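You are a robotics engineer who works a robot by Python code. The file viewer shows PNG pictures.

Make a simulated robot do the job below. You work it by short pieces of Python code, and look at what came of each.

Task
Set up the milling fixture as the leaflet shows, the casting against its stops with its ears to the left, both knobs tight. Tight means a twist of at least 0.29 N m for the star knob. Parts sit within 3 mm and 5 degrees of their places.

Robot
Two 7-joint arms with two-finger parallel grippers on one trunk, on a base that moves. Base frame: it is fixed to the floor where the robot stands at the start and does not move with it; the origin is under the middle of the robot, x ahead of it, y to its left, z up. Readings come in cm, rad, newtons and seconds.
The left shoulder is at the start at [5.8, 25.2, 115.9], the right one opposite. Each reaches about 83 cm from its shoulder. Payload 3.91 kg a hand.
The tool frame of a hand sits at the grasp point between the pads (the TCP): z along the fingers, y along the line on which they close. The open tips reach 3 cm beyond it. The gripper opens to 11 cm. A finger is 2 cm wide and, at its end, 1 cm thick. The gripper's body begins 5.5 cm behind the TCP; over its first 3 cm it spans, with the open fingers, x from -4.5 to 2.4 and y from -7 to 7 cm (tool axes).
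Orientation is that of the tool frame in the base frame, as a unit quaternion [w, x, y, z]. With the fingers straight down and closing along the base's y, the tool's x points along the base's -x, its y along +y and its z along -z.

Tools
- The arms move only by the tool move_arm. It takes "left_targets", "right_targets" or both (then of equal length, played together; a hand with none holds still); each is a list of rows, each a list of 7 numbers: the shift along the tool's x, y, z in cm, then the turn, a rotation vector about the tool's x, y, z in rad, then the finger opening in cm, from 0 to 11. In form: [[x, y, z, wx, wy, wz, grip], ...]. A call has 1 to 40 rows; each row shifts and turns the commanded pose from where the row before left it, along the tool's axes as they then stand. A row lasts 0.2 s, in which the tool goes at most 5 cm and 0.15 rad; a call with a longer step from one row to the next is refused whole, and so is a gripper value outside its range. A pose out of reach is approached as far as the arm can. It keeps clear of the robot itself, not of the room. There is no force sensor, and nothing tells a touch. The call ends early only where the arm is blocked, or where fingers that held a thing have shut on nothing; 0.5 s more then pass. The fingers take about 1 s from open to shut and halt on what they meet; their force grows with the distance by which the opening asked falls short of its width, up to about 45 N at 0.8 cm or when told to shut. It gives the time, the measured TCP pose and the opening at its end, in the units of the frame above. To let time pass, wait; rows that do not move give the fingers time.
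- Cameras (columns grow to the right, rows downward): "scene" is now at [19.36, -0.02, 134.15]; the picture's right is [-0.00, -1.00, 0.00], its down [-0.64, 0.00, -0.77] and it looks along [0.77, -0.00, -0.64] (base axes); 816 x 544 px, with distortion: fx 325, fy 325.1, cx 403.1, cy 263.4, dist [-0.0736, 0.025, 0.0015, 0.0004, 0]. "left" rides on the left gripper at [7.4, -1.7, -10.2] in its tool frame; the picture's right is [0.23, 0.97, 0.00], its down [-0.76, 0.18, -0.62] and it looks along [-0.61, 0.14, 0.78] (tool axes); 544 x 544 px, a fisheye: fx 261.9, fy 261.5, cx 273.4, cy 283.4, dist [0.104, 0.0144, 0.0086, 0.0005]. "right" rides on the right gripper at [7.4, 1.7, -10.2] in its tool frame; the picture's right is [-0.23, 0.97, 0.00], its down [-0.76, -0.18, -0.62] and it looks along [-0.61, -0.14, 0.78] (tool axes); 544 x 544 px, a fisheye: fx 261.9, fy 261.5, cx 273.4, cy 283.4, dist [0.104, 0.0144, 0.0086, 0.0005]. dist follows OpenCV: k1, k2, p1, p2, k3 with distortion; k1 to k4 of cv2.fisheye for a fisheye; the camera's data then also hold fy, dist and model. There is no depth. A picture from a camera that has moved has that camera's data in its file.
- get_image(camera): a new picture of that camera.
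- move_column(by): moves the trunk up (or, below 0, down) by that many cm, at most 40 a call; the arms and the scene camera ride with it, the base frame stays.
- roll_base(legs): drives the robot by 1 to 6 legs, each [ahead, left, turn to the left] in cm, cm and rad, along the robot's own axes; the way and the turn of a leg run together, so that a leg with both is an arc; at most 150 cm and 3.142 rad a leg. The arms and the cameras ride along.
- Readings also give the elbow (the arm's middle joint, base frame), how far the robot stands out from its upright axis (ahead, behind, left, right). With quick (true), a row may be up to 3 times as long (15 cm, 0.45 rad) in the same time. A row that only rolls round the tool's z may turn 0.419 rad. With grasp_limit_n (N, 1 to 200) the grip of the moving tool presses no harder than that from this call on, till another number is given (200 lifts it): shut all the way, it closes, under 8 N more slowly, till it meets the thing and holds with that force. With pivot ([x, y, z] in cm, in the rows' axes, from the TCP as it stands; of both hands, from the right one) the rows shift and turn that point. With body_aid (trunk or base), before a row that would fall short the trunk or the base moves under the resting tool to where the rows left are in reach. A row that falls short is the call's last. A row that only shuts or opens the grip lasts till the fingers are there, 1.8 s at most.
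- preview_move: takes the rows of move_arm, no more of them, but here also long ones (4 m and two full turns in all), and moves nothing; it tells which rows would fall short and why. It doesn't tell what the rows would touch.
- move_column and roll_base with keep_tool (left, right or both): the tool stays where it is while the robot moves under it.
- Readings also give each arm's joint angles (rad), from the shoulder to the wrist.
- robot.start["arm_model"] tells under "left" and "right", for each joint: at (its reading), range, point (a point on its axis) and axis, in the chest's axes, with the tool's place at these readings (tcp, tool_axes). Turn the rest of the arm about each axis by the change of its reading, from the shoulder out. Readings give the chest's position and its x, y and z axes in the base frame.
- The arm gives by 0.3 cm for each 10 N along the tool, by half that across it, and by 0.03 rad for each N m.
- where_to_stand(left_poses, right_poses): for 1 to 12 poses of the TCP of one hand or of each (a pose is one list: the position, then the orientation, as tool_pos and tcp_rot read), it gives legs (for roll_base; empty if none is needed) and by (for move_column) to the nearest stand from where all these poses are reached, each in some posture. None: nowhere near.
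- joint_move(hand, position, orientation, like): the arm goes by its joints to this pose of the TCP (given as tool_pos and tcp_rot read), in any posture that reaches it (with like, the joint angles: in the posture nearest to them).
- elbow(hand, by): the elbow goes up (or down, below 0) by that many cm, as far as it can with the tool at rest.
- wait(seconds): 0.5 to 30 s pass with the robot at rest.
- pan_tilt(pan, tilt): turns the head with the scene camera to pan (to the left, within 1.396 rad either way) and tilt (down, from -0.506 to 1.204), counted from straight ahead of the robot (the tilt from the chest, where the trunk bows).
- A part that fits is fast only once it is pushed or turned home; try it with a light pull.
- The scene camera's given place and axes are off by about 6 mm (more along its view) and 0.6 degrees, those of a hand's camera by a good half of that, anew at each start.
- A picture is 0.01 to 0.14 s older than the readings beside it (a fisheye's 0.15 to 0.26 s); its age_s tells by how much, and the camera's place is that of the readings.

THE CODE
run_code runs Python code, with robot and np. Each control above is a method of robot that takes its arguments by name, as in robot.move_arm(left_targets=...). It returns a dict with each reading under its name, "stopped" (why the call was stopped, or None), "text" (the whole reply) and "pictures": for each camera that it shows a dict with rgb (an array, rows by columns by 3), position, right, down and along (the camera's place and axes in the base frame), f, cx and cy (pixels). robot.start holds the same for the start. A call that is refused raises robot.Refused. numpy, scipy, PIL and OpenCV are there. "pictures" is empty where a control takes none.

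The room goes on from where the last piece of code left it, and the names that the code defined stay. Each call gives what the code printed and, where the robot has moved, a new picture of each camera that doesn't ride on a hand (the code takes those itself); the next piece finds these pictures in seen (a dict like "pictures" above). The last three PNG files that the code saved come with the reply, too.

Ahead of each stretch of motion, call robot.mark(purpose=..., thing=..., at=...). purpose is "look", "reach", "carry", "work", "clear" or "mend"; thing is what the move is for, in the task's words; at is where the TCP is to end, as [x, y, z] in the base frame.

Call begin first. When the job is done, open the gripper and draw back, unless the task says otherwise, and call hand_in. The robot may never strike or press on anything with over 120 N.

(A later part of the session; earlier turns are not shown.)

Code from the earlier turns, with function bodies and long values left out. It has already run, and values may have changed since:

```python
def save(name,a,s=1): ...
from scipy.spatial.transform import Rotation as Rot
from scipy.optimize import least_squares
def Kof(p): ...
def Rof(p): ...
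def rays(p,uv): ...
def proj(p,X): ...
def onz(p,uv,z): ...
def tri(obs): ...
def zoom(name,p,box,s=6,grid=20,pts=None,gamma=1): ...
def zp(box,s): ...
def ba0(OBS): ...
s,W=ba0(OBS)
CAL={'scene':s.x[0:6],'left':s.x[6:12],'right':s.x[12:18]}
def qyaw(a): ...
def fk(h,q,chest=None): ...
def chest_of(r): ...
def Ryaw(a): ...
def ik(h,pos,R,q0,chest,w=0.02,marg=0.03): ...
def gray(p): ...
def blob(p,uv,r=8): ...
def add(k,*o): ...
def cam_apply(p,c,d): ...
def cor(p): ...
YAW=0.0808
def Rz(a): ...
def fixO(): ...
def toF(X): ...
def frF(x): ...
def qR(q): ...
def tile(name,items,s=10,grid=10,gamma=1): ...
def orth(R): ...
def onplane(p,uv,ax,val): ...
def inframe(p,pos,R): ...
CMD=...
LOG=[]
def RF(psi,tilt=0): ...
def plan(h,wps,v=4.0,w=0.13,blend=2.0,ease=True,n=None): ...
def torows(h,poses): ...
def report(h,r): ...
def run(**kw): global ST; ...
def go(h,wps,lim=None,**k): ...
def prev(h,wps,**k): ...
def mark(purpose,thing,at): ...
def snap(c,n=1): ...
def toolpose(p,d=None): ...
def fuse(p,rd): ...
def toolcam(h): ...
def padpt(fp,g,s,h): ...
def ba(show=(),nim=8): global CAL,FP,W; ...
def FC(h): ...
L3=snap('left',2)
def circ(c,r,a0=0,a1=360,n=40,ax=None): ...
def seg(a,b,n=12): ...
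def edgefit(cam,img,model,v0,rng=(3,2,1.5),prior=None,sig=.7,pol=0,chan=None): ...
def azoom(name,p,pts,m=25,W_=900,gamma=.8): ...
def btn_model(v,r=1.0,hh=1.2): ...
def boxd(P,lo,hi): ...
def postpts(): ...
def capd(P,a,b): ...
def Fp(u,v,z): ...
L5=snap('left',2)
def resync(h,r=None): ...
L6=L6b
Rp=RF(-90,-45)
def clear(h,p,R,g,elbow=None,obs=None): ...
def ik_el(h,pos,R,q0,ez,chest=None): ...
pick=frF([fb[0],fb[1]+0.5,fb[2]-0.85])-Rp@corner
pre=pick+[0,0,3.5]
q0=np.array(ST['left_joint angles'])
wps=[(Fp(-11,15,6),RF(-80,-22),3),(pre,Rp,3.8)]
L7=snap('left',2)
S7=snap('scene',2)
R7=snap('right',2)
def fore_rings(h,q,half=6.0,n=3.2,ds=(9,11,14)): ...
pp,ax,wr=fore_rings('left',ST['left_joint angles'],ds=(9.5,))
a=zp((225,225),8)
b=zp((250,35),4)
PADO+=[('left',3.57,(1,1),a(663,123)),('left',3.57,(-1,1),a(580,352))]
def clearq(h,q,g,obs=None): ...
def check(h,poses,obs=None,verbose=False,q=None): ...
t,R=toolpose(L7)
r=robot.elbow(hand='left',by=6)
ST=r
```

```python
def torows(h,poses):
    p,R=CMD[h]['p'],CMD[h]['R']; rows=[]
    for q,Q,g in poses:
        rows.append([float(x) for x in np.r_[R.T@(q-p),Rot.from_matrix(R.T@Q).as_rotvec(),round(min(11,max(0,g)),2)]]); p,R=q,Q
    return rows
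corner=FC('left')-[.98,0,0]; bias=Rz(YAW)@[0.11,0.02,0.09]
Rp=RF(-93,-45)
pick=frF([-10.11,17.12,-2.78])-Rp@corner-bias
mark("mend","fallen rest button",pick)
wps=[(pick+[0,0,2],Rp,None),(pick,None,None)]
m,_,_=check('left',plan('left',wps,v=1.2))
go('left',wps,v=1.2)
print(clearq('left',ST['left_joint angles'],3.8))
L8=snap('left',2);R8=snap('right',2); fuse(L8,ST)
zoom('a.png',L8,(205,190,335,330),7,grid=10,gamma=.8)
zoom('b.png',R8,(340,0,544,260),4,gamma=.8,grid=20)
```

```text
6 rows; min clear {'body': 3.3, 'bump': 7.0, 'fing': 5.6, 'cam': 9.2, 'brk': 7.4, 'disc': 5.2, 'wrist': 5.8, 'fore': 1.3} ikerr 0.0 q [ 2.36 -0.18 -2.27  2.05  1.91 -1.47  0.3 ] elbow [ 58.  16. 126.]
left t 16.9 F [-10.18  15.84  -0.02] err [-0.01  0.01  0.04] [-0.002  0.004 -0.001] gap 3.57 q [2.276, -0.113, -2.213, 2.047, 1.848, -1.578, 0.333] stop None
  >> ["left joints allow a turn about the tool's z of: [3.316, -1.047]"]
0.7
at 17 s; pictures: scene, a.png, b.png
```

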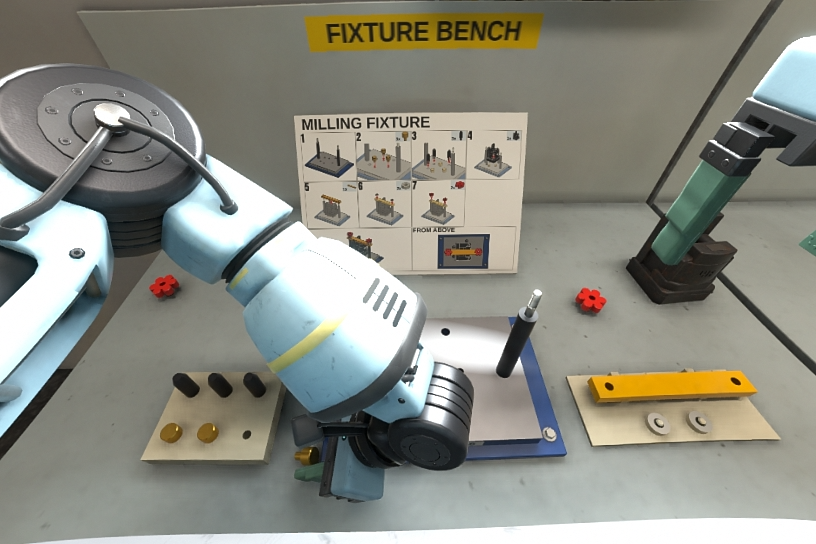

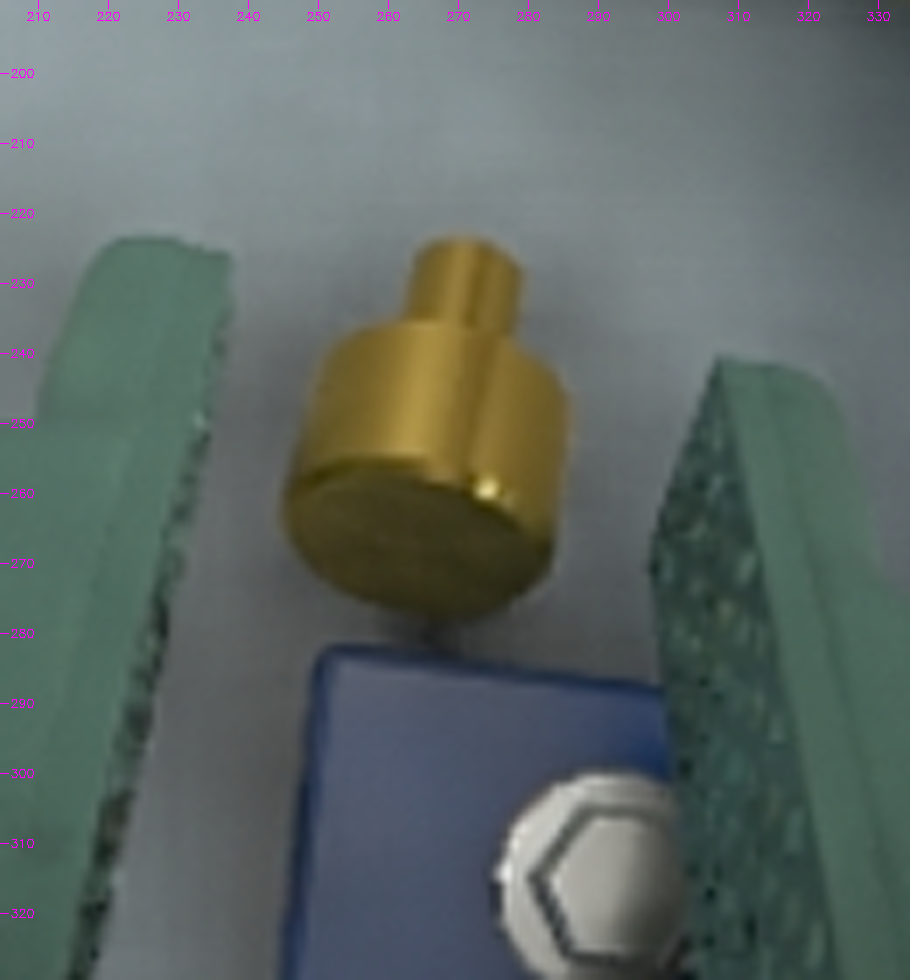

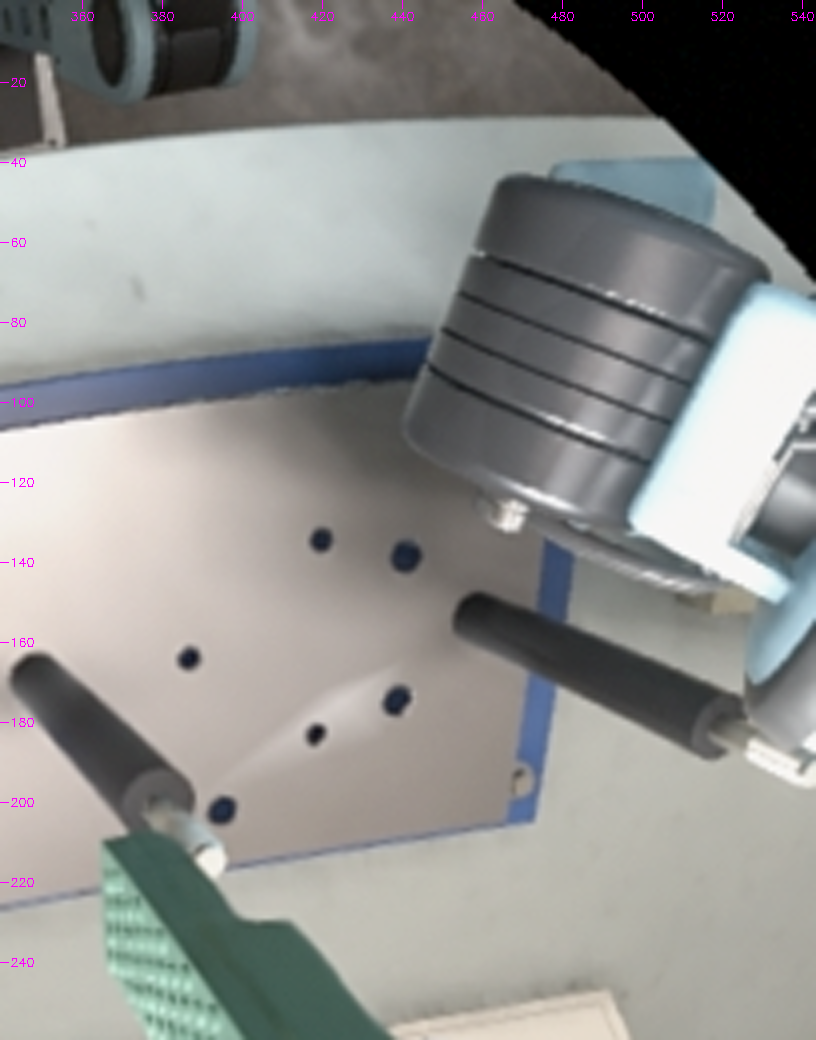

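```python
for l in LOG[-3:]:
    r=l[1]; print(r['time_s'],r['robot x, y, heading'],r['chest position'],r['chest axes'],r['trunk travel left (down, up)'],r['right_tool_pos'],r['right_tcp_rot'],r['right_joint angles'],r['left_elbow'])
def frame_from_axis(d):
    d=np.array(d,float); d/=np.linalg.norm(d); y=np.array([0,1.,0]); y=y-d*(y@d); y/=np.linalg.norm(y); return np.c_[np.cross(y,d),y,d]
def cyl_sil(cam,c0,d,r,s0,s1,n=10):
    v=c0-cam['position']; v=v-d*(v@d); D=np.linalg.norm(v); v/=D; w=np.cross(d,v); out=[]
    for sg in (1,-1):
        o=r*(-v*r/D+sg*w*np.sqrt(1-(r/D)**2)); out.append(seg(c0+d*s0+o,c0+d*s1+o,n))
    return out
def arc_to(cam,c,d,r,half,toward=True,n=24):
    v=cam['position']-c; v=v-d*(v@d); v/=np.linalg.norm(v); v=v if toward else -v
    return circ(c,r,-half,half,n,np.c_[v,np.cross(d,v),d])
def btn3d(cam,c,d,r=1.1,hh=1.3,rs=.45,L=2.85):
    return [arc_to(cam,c+d*.07,d,r-.03,70,False),arc_to(cam,c+d*hh,d,r,65),arc_to(cam,c+d*(L-.07),d,rs-.02,70,n=12)]+cyl_sil(cam,c,d,r,.2,hh-.1)+cyl_sil(cam,c,d,rs,L-.85,L-.2,8)
def dirv(a,b): return np.array([np.sin(a)*np.cos(b),np.sin(b),np.cos(a)*np.cos(b)])
tc=toolcam('left'); t,R=toolpose(L8); c0=R.T@(W['fall']-t); print(c0)
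a=zp((205,190),7); c0=tc['position']+rays(tc,a(417,541))[0]*np.linalg.norm(c0-tc['position']); print(c0)
v,e,pts=edgefit(tc,L8['rgb'],lambda v:btn3d(tc,v[:3],dirv(np.pi/4,v[3]),1.1,*v[4:]),np.r_[c0,0,1.3,.45,2.85]); print(v,e,FC('left'))
azoom('a.png',L8,pts)
for p_ in (L7,L6):
    cc=cor(p_); vv,e,pts=edgefit(cc,p_['rgb'],lambda v:btn3d(cc,frF(v[:3]),Rz(YAW+v[3])@[0,1,0],1.1,*v[4:]),np.r_[toF(W['fall']),0,1.3,.45,2.85]); print(vv,e)
```

```text
10.8 [23.39, -4.44, 0.083] [26.94, -4.23, 116.91] [[0.9071, 0.0781, -0.4137], [-0.086, 0.9963, -0.0005], [0.4121, 0.036, 0.9104]] [-42.2, 9.2] [59.84, -27.13, 120.15] [0.0, -0.043, 0.999, 0.0] [0.272, 2.391, 0.628, 2.103, -0.696, 1.438, -2.334] [55.95, 37.63, 117.25]
14.6 [23.39, -4.45, 0.083] [26.98, -4.06, 116.8] [[0.9063, 0.0782, -0.4153], [-0.086, 0.9963, 0.0], [0.4138, 0.0357, 0.9097]] [-42.2, 9.2] [59.8, -27.2, 120.04] [0.0, -0.043, 0.999, 0.0] [0.276, 2.391, 0.628, 2.101, -0.695, 1.44, -2.334] [58.83, 20.27, 124.97]
16.9 [23.39, -4.44, 0.083] [26.94, -4.23, 117.04] [[0.908, 0.0783, -0.4116], [-0.0859, 0.9963, -0.0001], [0.4101, 0.0355, 0.9114]] [-42.2, 9.2] [59.81, -27.18, 120.08] [0.0, -0.043, 0.999, 0.0] [0.269, 2.391, 0.627, 2.105, -0.698, 1.435, -2.334] [58.84, 17.86, 123.29]
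[-0.74   0.021  1.964]
[-0.765 -0.222  1.978]
[-1.324 -0.162  2.873  0.034  1.442  0.452  3.054] 0.3587230928361365 [-0.107 -0.114  2.883]
[-10.149  16.692  -2.762  -0.094   1.66    0.472   3.266] 0.2815058460315087
[-9.806 16.536 -3.18   0.043  1.367  0.375  3.048] 0.2285521736529316
at 17 s; pictures: a.png
```

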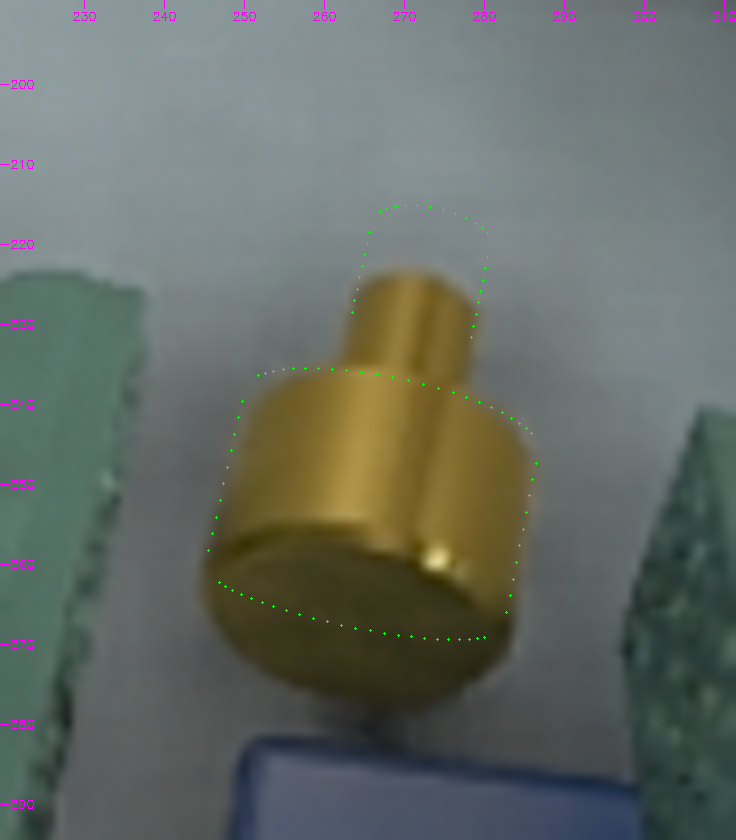

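```python
def btn3f(cam,c,d,r=1.1,hh=1.3,rs=.45,L=2.85): return btn3d(cam,c,d,r,hh,rs,L)[:5]+cyl_sil(cam,c,d,rs,L-.6,L-.15,8)+[arc_to(cam,c,d,r-.1,80)]
v,e,pts=edgefit(tc,L8['rgb'],lambda v:btn3f(tc,v[:3],dirv(v[7],v[3]),1.1,*v[4:7]),np.r_[c0,0,1.3,.45,2.85,.4],rng=(4,3,2,1.5)); print(v,e,FC('left'))
azoom('a.png',L8,pts)
for p_,nm in ((L7,'b.png'),(L6,'c.png')):
    cc=cor(p_); vv,e,pts=edgefit(cc,p_['rgb'],lambda v:btn3f(cc,frF(v[:3]),Rz(YAW+v[3])@[0,np.cos(v[7]),-np.sin(v[7])],1.1,*v[4:7]),np.r_[toF(W['fall']),0,1.3,.45,2.85,.4],rng=(4,3,2,1.5)); print(vv,e); azoom(nm,p_,pts,m=12,W_=600)
```

```text
[-1.    -0.202  2.31   0.068  1.386  0.497  3.193  0.285] 0.14592735295216758 [-0.107 -0.114  2.883]
[-10.157  16.756  -2.363  -0.115   1.453   0.5     3.044   0.404] 0.07727060028922558
[-9.917 16.57  -2.782 -0.064  1.478  0.389  3.143  0.435] 0.15889520271078472
at 17 s; pictures: a.png, b.png, c.png
```

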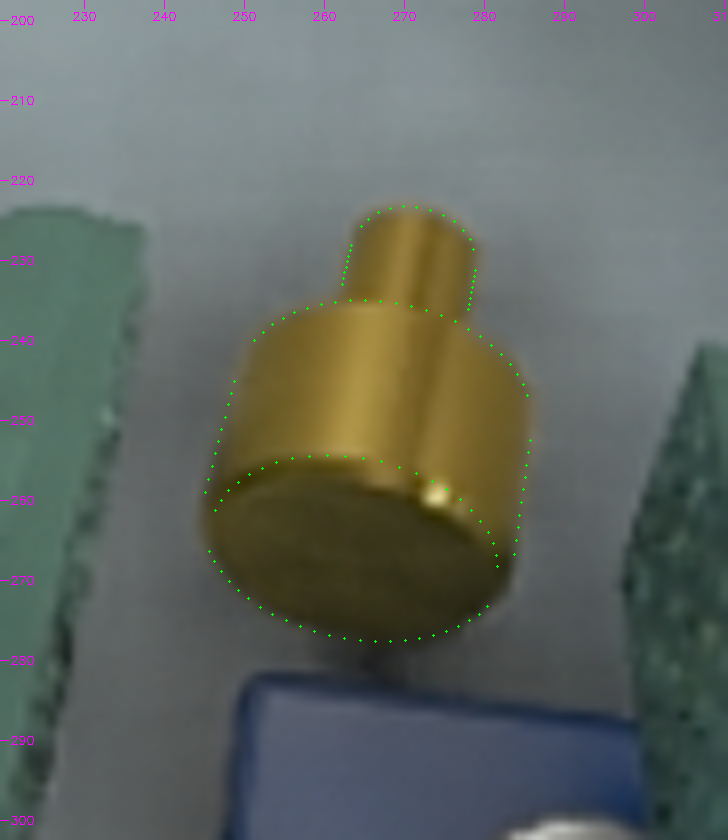

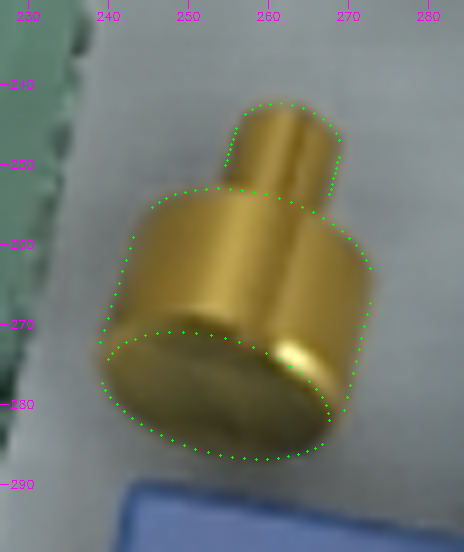

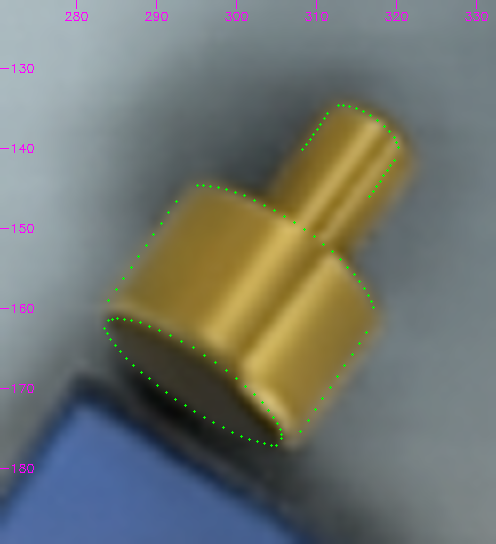

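```python
c=CMD['left']; p1=c['p']+c['R']@[-0.38,-0.08,0.03]
mark("mend","fallen rest button",p1)
run(left=[(p1,c['R'],3.8),(p1,c['R'],3.8),(p1,c['R'],0)],grasp_limit_n=30)
L9=snap('left',2)
go('left',[(p1+Rz(YAW)@[-0.3,0,1.5],None,None,1.2),(p1+Rz(YAW)@[-2,-1,6],RF(-88,-35),None)],v=2.5)
L10=snap('left',2)
print(clearq('left',ST['left_joint angles'],3.8),ST['left_elbow'])
out=[]
for p_ in (L9,L10):
    v,e,pts=edgefit(tc,p_['rgb'],lambda v:btn3f(tc,v[:3],dirv(v[4],v[3]),1.08,1.35,.49,3.0),np.r_[-.45,-.12,2.0,0,.33],rng=(4,3,2,1.5)); print(v,e); out.append((p_,(220,195,320,295),pts))
tile('a.png',out,7,gamma=.8)
```

```text
left t 18.4 F [-10.32  15.5   -0.31] err [-0.05 -0.08  0.04] [-0.002  0.004 -0.001] gap 2.04 q [2.267, -0.126, -2.215, 2.039, 1.847, -1.576, 0.337] stop None
  >> ["left joints allow a turn about the tool's z of: [3.316, -1.047]"]
left t 20.1 F [-12.32  14.5    5.76] err [-0.05 -0.09  0.11] [0.001 0.004 0.007] gap 2.04 q [2.405, 0.016, -2.035, 2.182, 1.962, -1.531, 0.408] stop None
  >> ["left joints allow a turn about the tool's z of: [3.491, -2.094]"]
4.8 [57.96, 21.27, 127.87]
[-0.295 -0.159  1.822  0.036  0.333] 0.12316991449190454
[-0.415 -0.143  1.94   0.034  0.373] 0.16003044268122307
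at 20 s; pictures: scene, a.png
```

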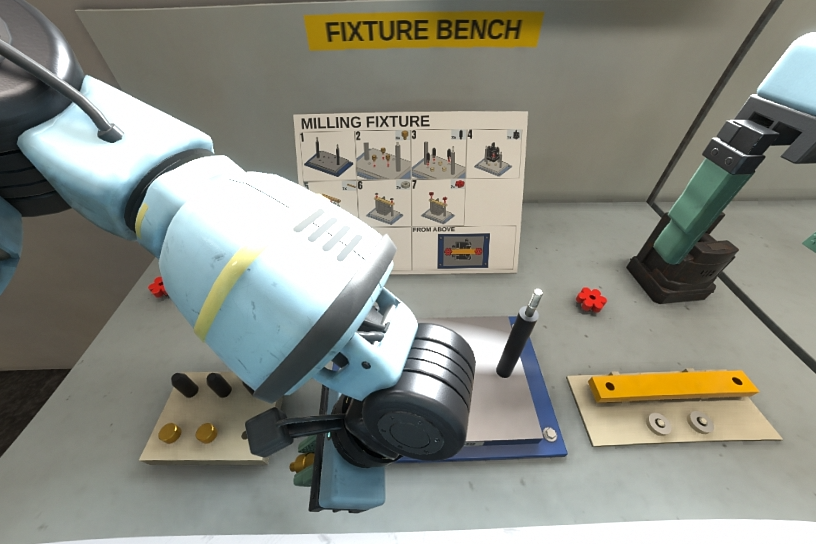

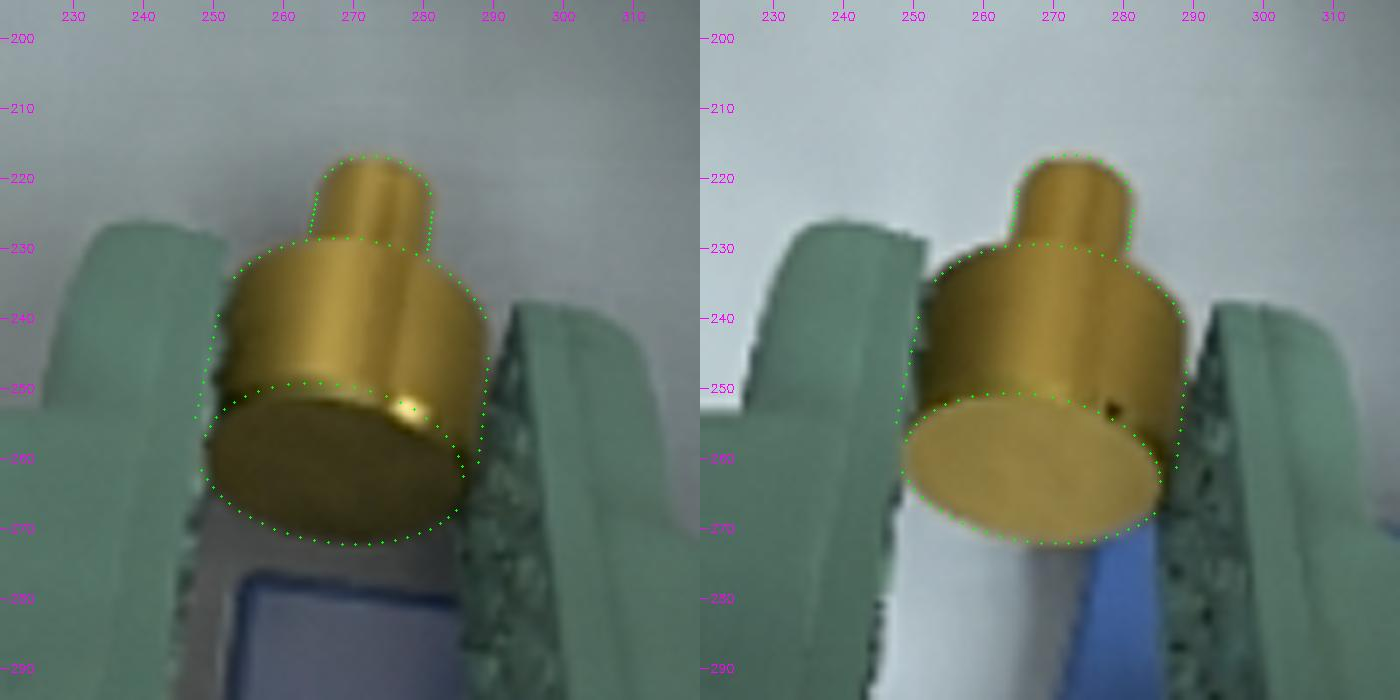

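```python
t,R=toolpose(L3); b3=R.T@(W['btn1']-t); print('btn1 in L3 tool',b3)
for p_ in (L3,L5):
    v,e,pts=edgefit(tc,p_['rgb'],lambda v:[circ([v[0],v[1],b3[2]],v[2],0,351)],np.r_[b3[:2],1.0],rng=(1,.8,.8)); print(v,e)
v,e,pts=edgefit(tc,L10['rgb'],lambda v:[circ(v[:3],1.02,0,351,ax=frame_from_axis(dirv(v[3],v[4])))],np.r_[-.42,-.14,1.94,.38,0],rng=(1.5,1,.8)); print(v,e)
azoom('a.png',L10,pts,m=10,W_=600)
al=0.38; dB=dirv(al,0.015); cB=np.array([-.42,-.14,1.95])
for psi in (-20,-35,-50):
    Rq=RF(psi,np.degrees(al)); pl=W['hC']-Rq@(cB+dB*1.33)
    wps=[(Fp(-12,4,7),RF(-60,0),None),(pl+[0,0,4]-Rz(YAW)@[6,-1,0],RF(psi,20),None),(pl+[0,0,2.6],Rq,None),(pl,Rq,None)]
    print(psi,Rq@dB); check('left',plan('left',wps))
    for ez in (115,120,125):
        q,e,el=ik_el('left',pl,Rq,q0,ez); print(ez,np.round(q,2),round(e,2),el,clearq('left',q,3.8))
```

```text
btn1 in L3 tool [-0.144 -0.132  2.02 ]
[-0.202 -0.108  1.005] 0.0887586646242294
[-0.229 -0.112  1.014] 0.12116690864141849
[-0.685 -0.095  2.344  0.398  0.035] 0.10255248043620795
-20 [ 0.004  0.014 -1.   ]
17 rows; min clear {'body': 1.9, 'bump': 3.4, 'fing': 3.5, 'cam': 11.0, 'brk': 8.6, 'disc': 4.7, 'wrist': 6.0, 'fore': 2.2} ikerr 0.0 q [ 2.25 -0.01 -1.96  1.96  1.25 -1.15  1.72] elbow [ 59.  21. 123.]
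115 [ 1.98  0.07 -1.74  1.96  1.11 -1.42  1.6 ] 0.0 [ 60.046  23.237 115.   ] -0.6
120 [ 2.15  0.03 -1.87  1.96  1.2  -1.25  1.67] 0.0 [ 59.878  22.009 120.   ] 1.2
125 [ 2.31 -0.03 -2.01  1.96  1.29 -1.07  1.74] 0.0 [ 58.878  19.915 124.999] 2.9
-35 [ 0.008  0.013 -1.   ]
15 rows; min clear {'body': 3.3, 'bump': 3.4, 'fing': 3.4, 'cam': 9.1, 'brk': 7.6, 'disc': 5.4, 'wrist': 4.4, 'fore': 1.3} ikerr 0.0 q [ 2.25  0.05 -1.97  1.98  1.24 -1.03  1.44] elbow [ 59.  23. 123.]
115 [ 1.98  0.13 -1.74  1.98  1.12 -1.31  1.32] 0.0 [ 59.843  25.315 115.   ] -1.0
120 [ 2.15  0.09 -1.88  1.98  1.19 -1.15  1.4 ] 0.0 [ 59.752  24.079 120.   ] 0.5
125 [ 2.31  0.03 -2.02  1.98  1.27 -0.97  1.47] 0.0 [ 58.884  21.947 125.   ] 1.8
-50 [ 0.011  0.011 -1.   ]
14 rows; min clear {'body': 2.3, 'bump': 3.7, 'fing': 3.5, 'cam': 6.5, 'brk': 5.7, 'disc': 4.0, 'wrist': 2.4, 'fore': 0.8} ikerr 0.0 q [ 2.24  0.11 -1.98  1.98  1.28 -0.93  1.12] elbow [ 59.  25. 123.]
115 [ 1.98  0.19 -1.74  1.98  1.16 -1.2   1.01] 0.0 [ 59.562  27.1   115.   ] -0.8
120 [ 2.15  0.14 -1.89  1.98  1.24 -1.04  1.08] 0.0 [ 59.539  25.862 119.998] -0.0
125 [ 2.31  0.08 -2.04  1.98  1.31 -0.85  1.15] 0.0 [ 58.787  23.686 125.   ] 1.5
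at 20 s; pictures: a.png
```

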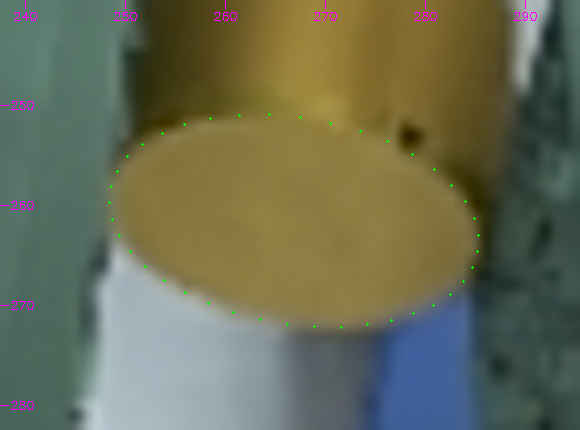

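```python
al=0.385; dB=dirv(al,0.015); cB=np.array([-.48,-.125,2.07]); psi=-22
Rq=RF(psi,np.degrees(al)); pl=W['hC']-Rq@(cB+dB*1.33)-bias
wps=[(Fp(-12,4,7),RF(-60,0),None),(pl+[0,0,4]-Rz(YAW)@[5,-1,0],RF(psi,20),None),(pl+[0,0,2.7],Rq,None,2)]
mark("mend","fallen rest button",pl)
go('left',wps,v=3)
print(clearq('left',ST['left_joint angles'],3.8),ST['left_elbow'])
L11=snap('left',3);S11=snap('scene',3);R11=snap('right',3); fuse(L11,ST); fuse(R11,ST)
zoom('a.png',L11,(60,60,544,400),3,gamma=.9,grid=20)
tile('b.png',[(R11,(360,120,440,200)),(S11,(420,330,500,410))],8,gamma=.9)
```

```text
left t 23.9 F [-0.8  -2.63  5.48] err [0.18 0.03 0.01] [0.004 0.008 0.003] gap 2.04 q [2.409, -0.031, -2.007, 1.97, 1.381, -1.021, 1.686] stop None
  >> ["left joints allow a turn about the tool's z of: [4.712, -1.396]"]
5.1 [57.71, 19.95, 128.22]
at 24 s; pictures: scene, a.png, b.png
```

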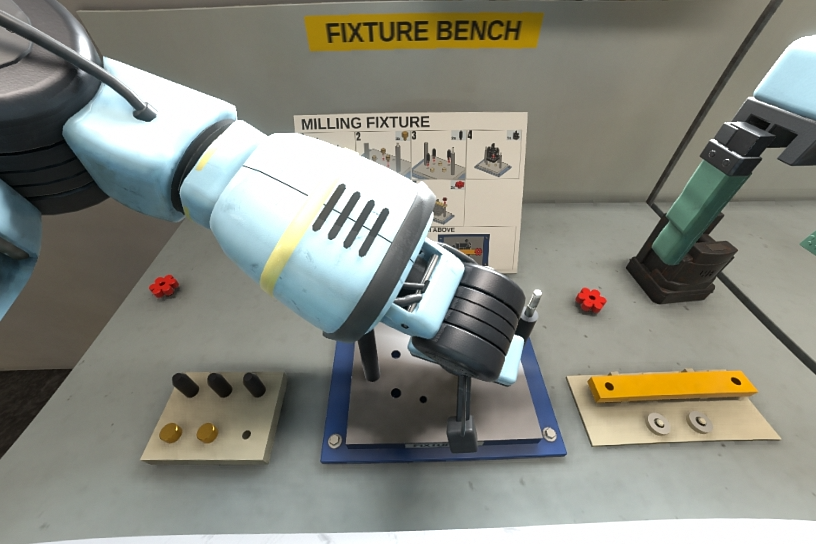

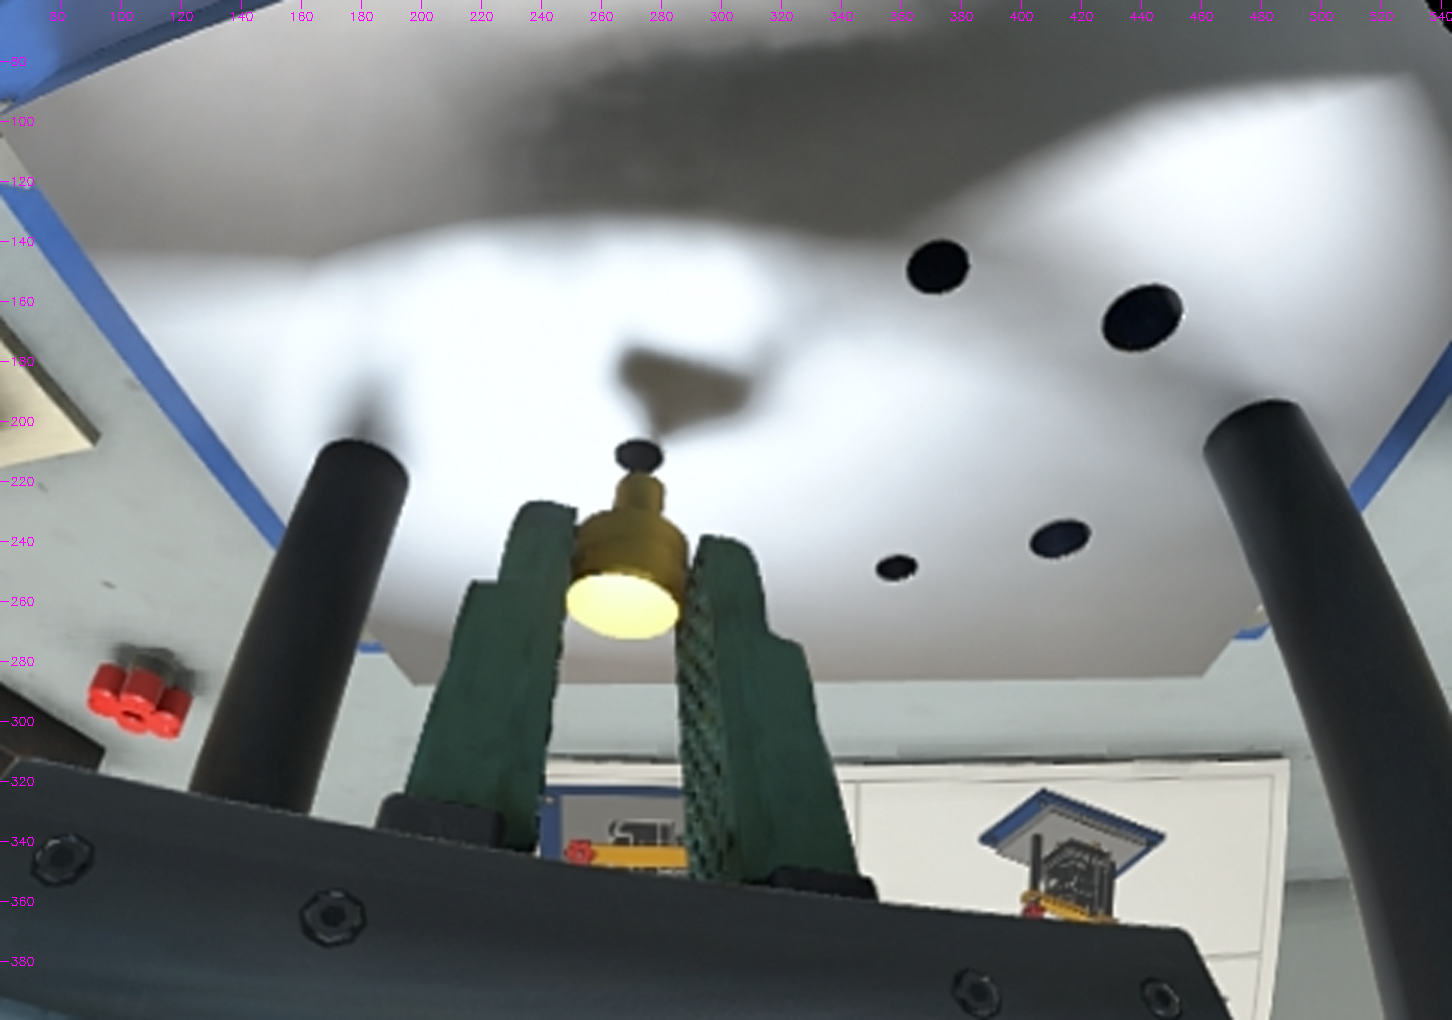

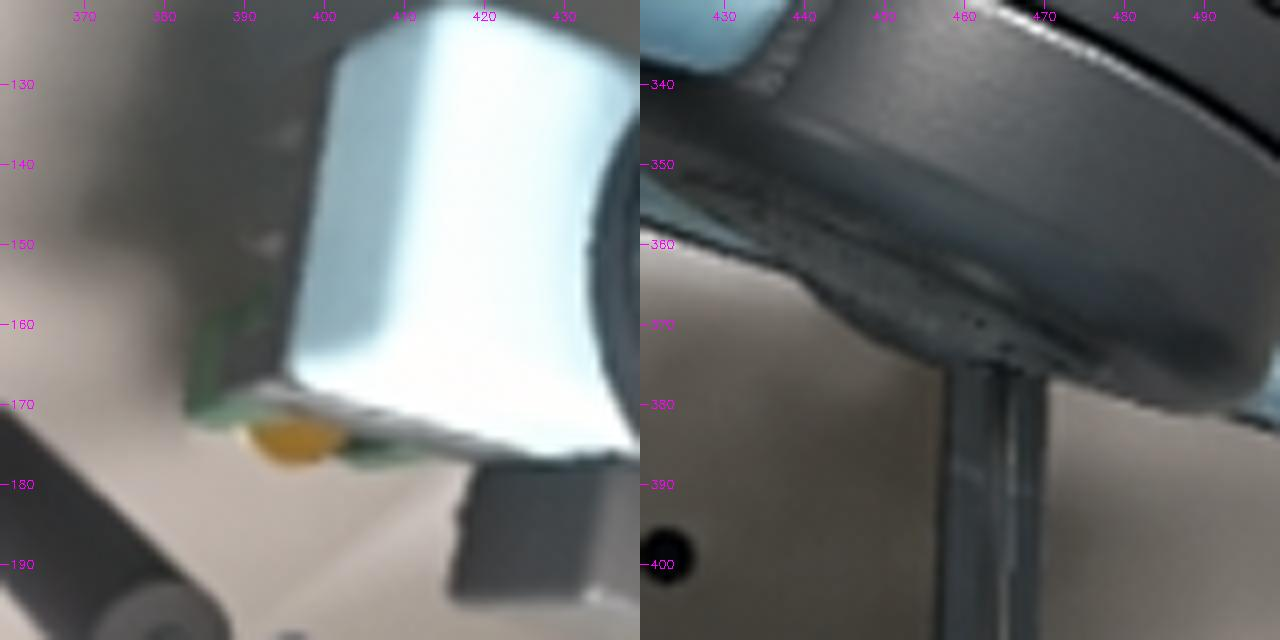

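```python
HR={'hA':.5,'hB':.5,'hC':.5,'HA':.7,'HB':.7,'HC':.7}
lum=lambda im: im.mean(2)
def holefit(p,k,rng=(5,2,1.5),arc=(0,351)):
    cc=cor(p); u0=proj(cc,W[k])[0]; rp=np.abs(proj(cc,circ(W[k],HR[k]))-u0).max()
    u1=blob(p,u0,int(rp+5))[0] if arc==(0,351) else u0
    c=onz(cc,u1,W[k][2])[0]
    v,e,pts=edgefit(cc,p['rgb'],lambda v:[circ([v[0],v[1],W[k][2]],v[2],*arc)],np.r_[c[:2],HR[k]],rng=rng[1:] if arc==(0,351) else rng,pol=1,chan=lum)
    uv=proj(cc,[v[0],v[1],W[k][2]])[0]; print(k,'r',round(v[2],3),'e',round(e,2),'duv',np.round(uv-u0,1)); return uv,pts
allp=[]
for k in ['hA','hB','HA','HB']:
    uv,pts=holefit(L11,k); add(k,(L11,uv)); allp.append(pts)
uv,pts=holefit(L11,'hC',arc=(30,300)); add('hC',(L11,uv)); allp.append(pts)
a=zp((60,60),3); add('pBL',(L11,a(1202,676))); add('pBR',(L11,a(414,686))); add('knobR',(L11,a(136,715)))
def pnp(p,obs,sig=.25):
    X=np.array([W[k] if isinstance(k,str) else k for k,_ in obs]); U=np.array([u for _,u in obs])
    s=least_squares(lambda d:np.r_[((proj(cam_apply(p,CAL[p['cam']],d),X)-U)/sig).ravel(),d[:3]/.08,d[3:]/.0015],np.zeros(6),x_scale=[1,1,1,.02,.02,.02]); p['d']=s.x; print('pnp',s.x,np.round(s.fun[:-6]*sig,1))
ba(['hA','hB','hC','HA','HB','HC','pBL','pBR','knobR'],20)
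zoom('a.png',R11,(300,90,480,240),6)
zoom('b.png',L11,(240,190,310,280),10,pts=allp[-1])
```

```text
hA r 0.51 e 0.06 duv [-1.1  1.7]
hB r 0.495 e 0.08 duv [-1.  1.]
HA r 0.71 e 0.08 duv [-0.7  1.4]
HB r 0.693 e 0.09 duv [-0.8  1.1]
hC r 0.501 e 0.08 duv [-0.7  1.3]
rms 0.7114377233197791 FP [ 0.978  2.836  0.105 -0.092 -0.105 -0.05  -0.009] [0.008 0.092 0.013 0.051 0.056 0.07  0.087]
[[-0.143  0.455 -0.672 -0.007 -0.007  0.012  0.078  0.089  0.096  0.001  0.001  0.001]
 [ 0.124 -0.256  0.54  -0.002  0.    -0.001  0.059  0.064  0.08   0.001  0.001  0.001]
 [ 0.193  0.107 -0.031  0.002  0.004  0.002  0.097  0.083  0.09   0.002  0.001  0.001]]
pads [ 0.  -0.   0.2  0.7 -0.3  0.   0.4 -1.   0.4 -0.1 -0.5 -0.3  0.3  0.6 -0.2 -0.5  1.3 -0.6 -1.3  0.8 -0.4  0.4  0.5  0.4 -0.2  0.7  0.1  0.2 -0.3
 -1.9 -0.7 -0.9 -0.  -0.9  0.6  1.3]
scene [-0.012 -0.014  0.056 -0.     0.     0.   ]
left [ 0.015  0.023  0.05  -0.    -0.001  0.   ]
scene [-0.012  0.006 -0.028  0.    -0.    -0.   ]
left [ 0.032  0.033  0.032  0.     0.    -0.001]
right [ 0.026  0.034 -0.029 -0.    -0.    -0.   ]
right [-0.023 -0.006  0.029  0.     0.     0.001]
scene [ 0.001  0.007 -0.012  0.     0.     0.   ]
scene [ 0.008  0.004 -0.016  0.     0.    -0.   ]
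left [-0.03   0.022 -0.023  0.     0.    -0.001]
right [ 0.019 -0.018  0.04   0.001 -0.    -0.001]
left [ 0.008  0.054 -0.072  0.     0.     0.001]
left [ 0.048  0.023  0.071  0.001 -0.001  0.001]
left [-0.108 -0.038 -0.139  0.     0.    -0.001]
left [-0.057 -0.12  -0.023 -0.001  0.001  0.   ]
left [ 0.061 -0.042  0.027 -0.    -0.     0.   ]
hA [-3.763  2.395 -0.163] [0.1 0.1 0.1 0.2 0.1 0.2 0.1 0.1 0.1]
hB [ 4.233  2.407 -0.163] [0.1 0.1 0.2 0.2 0.1 0.2 0.1 0.1 0.2]
hC [ 0.234 -3.207 -0.16 ] [0.1 0.1 0.3 0.2 0.1 0.2 0.1 0.1 0.1 0.1]
HA [-2.77   6.122 -0.157] [0.1 0.4 0.1 0.2 0.2 0.1 0.1 0.1 0.1]
HB [ 3.216  6.117 -0.158] [0.2 0.1 0.1 0.3 0.1 0.2 0.  0.  0.1]
HC [ 7.076 -1.806 -0.168] [0.2 0.3 0.3 0.3 0.  0.4 0.6 0.3 0.2]
pBL [ 9.649 12.483 -0.162] [0.2 0.3 0.1 0.2]
pBR [  9.622 -12.448  -0.158] [0.7 0.2 0.1 0.4]
knobR [ 13.815 -29.121  -1.062] [0.4 0.1 0.1]
at 24 s; pictures: a.png, b.png
```

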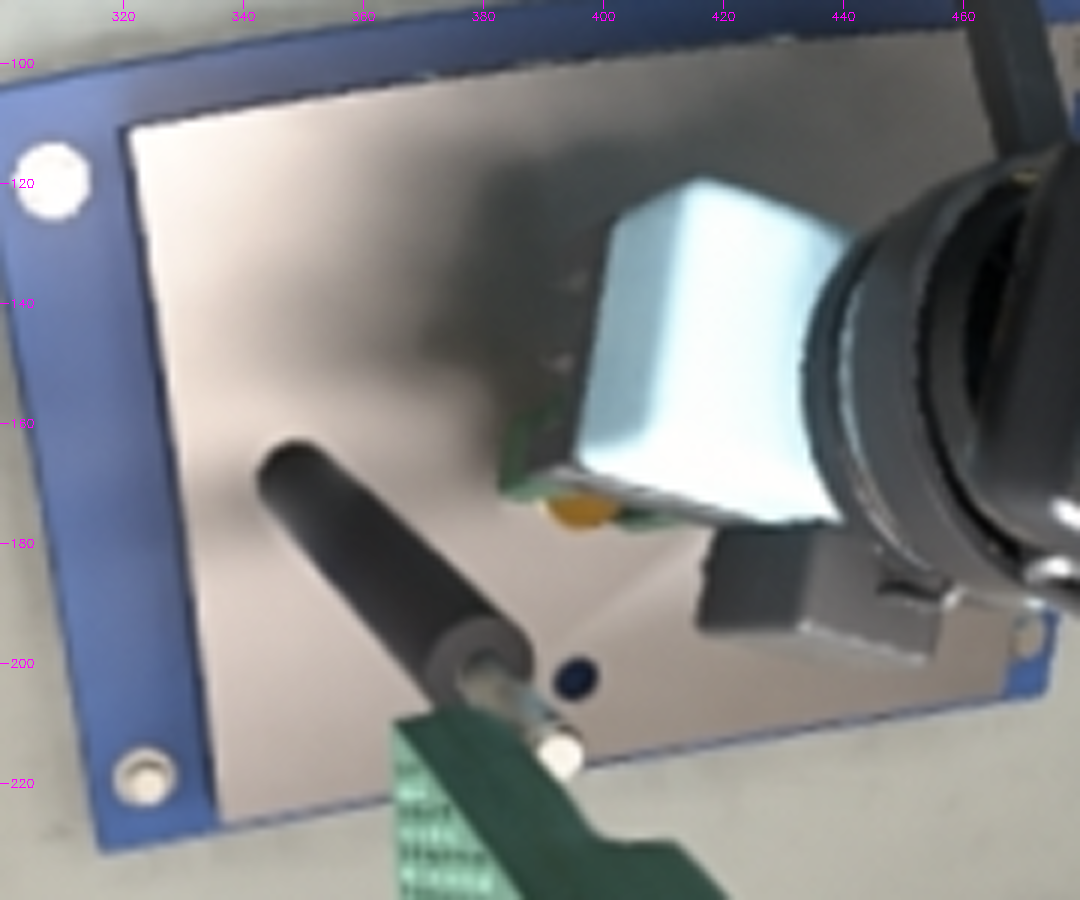

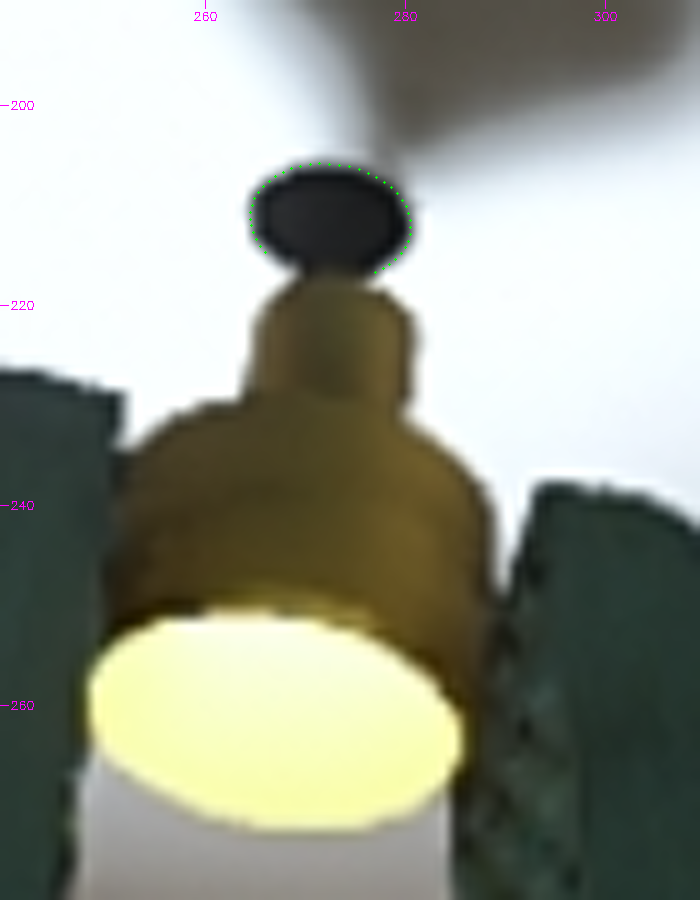

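```python
FO=fixO(); tc=toolcam('left')
a=zp((300,90),6)
pnp(R11,[('HC',blob(R11,a(576,678),6)[0]),('pFR',a(129,130)),('pBR',a(218,824)),('studR',a(560,755)),('bBR',a(101,856)),('bBL',a(1045,695))],.35)
Lc,Rc=cor(L11),cor(R11); t,R=toolpose(L11)
print('pred top',toF(t+R@cB),'axis',(R@dB)@Rz(YAW),'hole',toF(W['hC']))
v,e,pts=edgefit(tc,L11['rgb'],lambda v:[circ(v[:3],1.01,0,351,ax=frame_from_axis(dirv(v[3],v[4])))],np.r_[cB,.38,0],rng=(1.5,1,.8)); print(v,e)
uvc=proj(tc,v[:3])[0]
top=t+R@cB
vr,e,ptsr=edgefit(Rc,R11['rgb'],lambda v:[circ([v[0],v[1],top[2]-.08],1.08,-45,35,20)],top[:2],rng=(2,1.5,1)); print('right cam',toF(np.r_[vr,top[2]]),e)
X,res=tri([(Lc,uvc),(Rc,proj(Rc,np.r_[vr,top[2]])[0])]); print('tri',toF(X),res,R.T@(X-t))
for p_ in (L10,L11):
  for s in (-.2,0,.2):
    ray=rays(tc,uvc)[0]; D0=np.linalg.norm(R.T@(X-t)-tc['position'])+s
    v,e,pts=edgefit(tc,p_['rgb'],lambda v:btn3f(tc,v[:3],dirv(.39,v[3]),*v[4:]),np.r_[tc['position']+ray*D0,0,1.1,1.35,.49,3.0],rng=(2,1.5,1),prior=lambda v:[(np.linalg.norm(v[:3]-tc['position'])-D0)*50])
    tip=t+R@(v[:3]+dirv(.39,v[3])*v[7]); print(s,v,round(e,2),'tip-hole',(tip-W['hC'])@Rz(YAW+np.radians(psi)))
tile('a.png',[(L11,(240,200,300,280),pts),(R11,(370,150,430,200),ptsr)],10)
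```

```text
pnp [-0.002  0.056 -0.011  0.001  0.    -0.   ] [-0.4  0.2  0.1 -0.1  0.4 -0.1  0.  -0.   0.   0.  -0.  -0. ]
pred top [ 0.24  -3.205  3.811] axis [-0.001  0.018 -1.   ] hole [ 0.255 -3.216  0.003]
[-0.478 -0.122  2.005  0.391  0.037] 0.07206570729754924
right cam [ 0.224 -3.011  3.811] 0.0949909607653877
tri [ 0.134 -3.128  3.973] [array([0.7, 0.7]), array([-0.3, -0.2])] [-0.422 -0.092  1.872]
-0.2 [-0.294 -0.156  1.724  0.033  1.066  1.385  0.482  2.907] 0.09 tip-hole [-0.356  0.07   1.156]
0 [-0.404 -0.136  1.889  0.033  1.081  1.409  0.489  2.947] 0.09 tip-hole [-0.192  0.093  1.003]
0.2 [-0.515 -0.115  2.055  0.033  1.095  1.43   0.496  2.988] 0.1 tip-hole [-0.03   0.116  0.848]
-0.2 [-0.298 -0.16   1.721  0.034  1.088  1.345  0.475  2.907] 0.11 tip-hole [-0.352  0.069  1.16 ]
0 [-0.408 -0.139  1.887  0.034  1.102  1.367  0.482  2.949] 0.11 tip-hole [-0.19   0.093  1.005]
0.2 [-0.518 -0.118  2.053  0.033  1.116  1.389  0.489  2.989] 0.11 tip-hole [-0.027  0.115  0.851]
at 24 s; pictures: a.png
```

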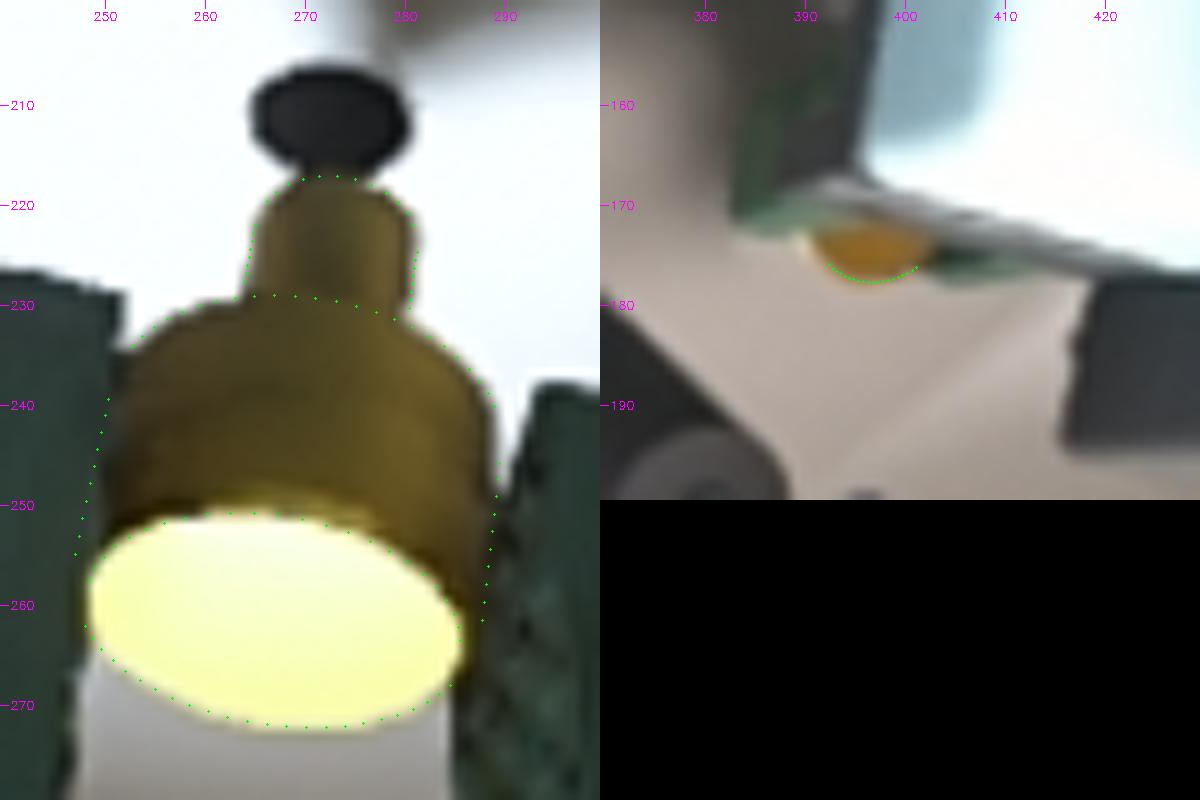

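```python
def Rh(psi): return Rz(YAW+np.radians(psi))
cB=np.array([-.462,-.128,1.972]); dB=dirv(.39,.033); tipB=cB+dB*2.97
def aligned(h,ax_world,pt_tool,shift):
    "new commanded pose: turn so that ax_world points straight down about the tool point, then shift"
    c=CMD[h]; dR=Rot.from_rotvec(np.cross(ax_world,[0,0,-1.])).as_matrix(); Rn=dR@c['R']
    return c['p']+c['R']@pt_tool-Rn@pt_tool+shift,Rn
e=t+R@tipB-W['hC']; print(e@Rh(psi))
pn,Rn=aligned('left',R@dB,tipB,-e+[0,0,0.2])
mark("mend","fallen rest button",pn-[0,0,1.8])
go('left',[(pn,Rn,None)],v=.5,blend=1)
def locate(h,keys,n=2):
    p=snap(h,n); fuse(p,ST); o=[(k,holefit(p,k)[0]) for k in keys]; pnp(p,o,.15); p['o']=o; t,R=toolpose(p); print('act-cmd',(t-CMD[h]['p'])@Rz(YAW),Rot.from_matrix(R@CMD[h]['R'].T).as_rotvec()); return p,t,R
L12,t,R=locate('left',['hA','hB','HA','HB'])
print('tip-hole',(t+R@tipB-W['hC'])@Rh(psi),(R@dB)@Rh(psi))
zoom('a.png',L12,(240,190,310,280),10,pts=proj(cor(L12),circ(W['hC'],.5)))
```

```text
[-0.109  0.103  0.924]
left t 24.7 F [-0.69 -2.58  5.03] err [0.2  0.05 0.14] [0.001 0.006 0.004] gap 2.04 q [2.388, -0.014, -2.019, 1.986, 1.323, -0.991, 1.724] stop None
  >> ["left joints allow a turn about the tool's z of: [3.316, -1.92]"]
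hA r 0.506 e 0.07 duv [ 0.  -1.1]
hB r 0.49 e 0.09 duv [-0.1 -0.9]
HA r 0.702 e 0.09 duv [-0.1 -1.2]
HB r 0.692 e 0.09 duv [-0.1 -1. ]
pnp [ 0.026 -0.009  0.043  0.001 -0.001  0.   ] [-0.1 -0.1  0.1 -0.  -0.   0.1  0.   0. ]
act-cmd [0.186 0.057 0.082] [0.002 0.004 0.004]
tip-hole [0.06  0.046 0.358] [ 0.003 -0.001 -1.   ]
at 25 s; pictures: scene, a.png
```

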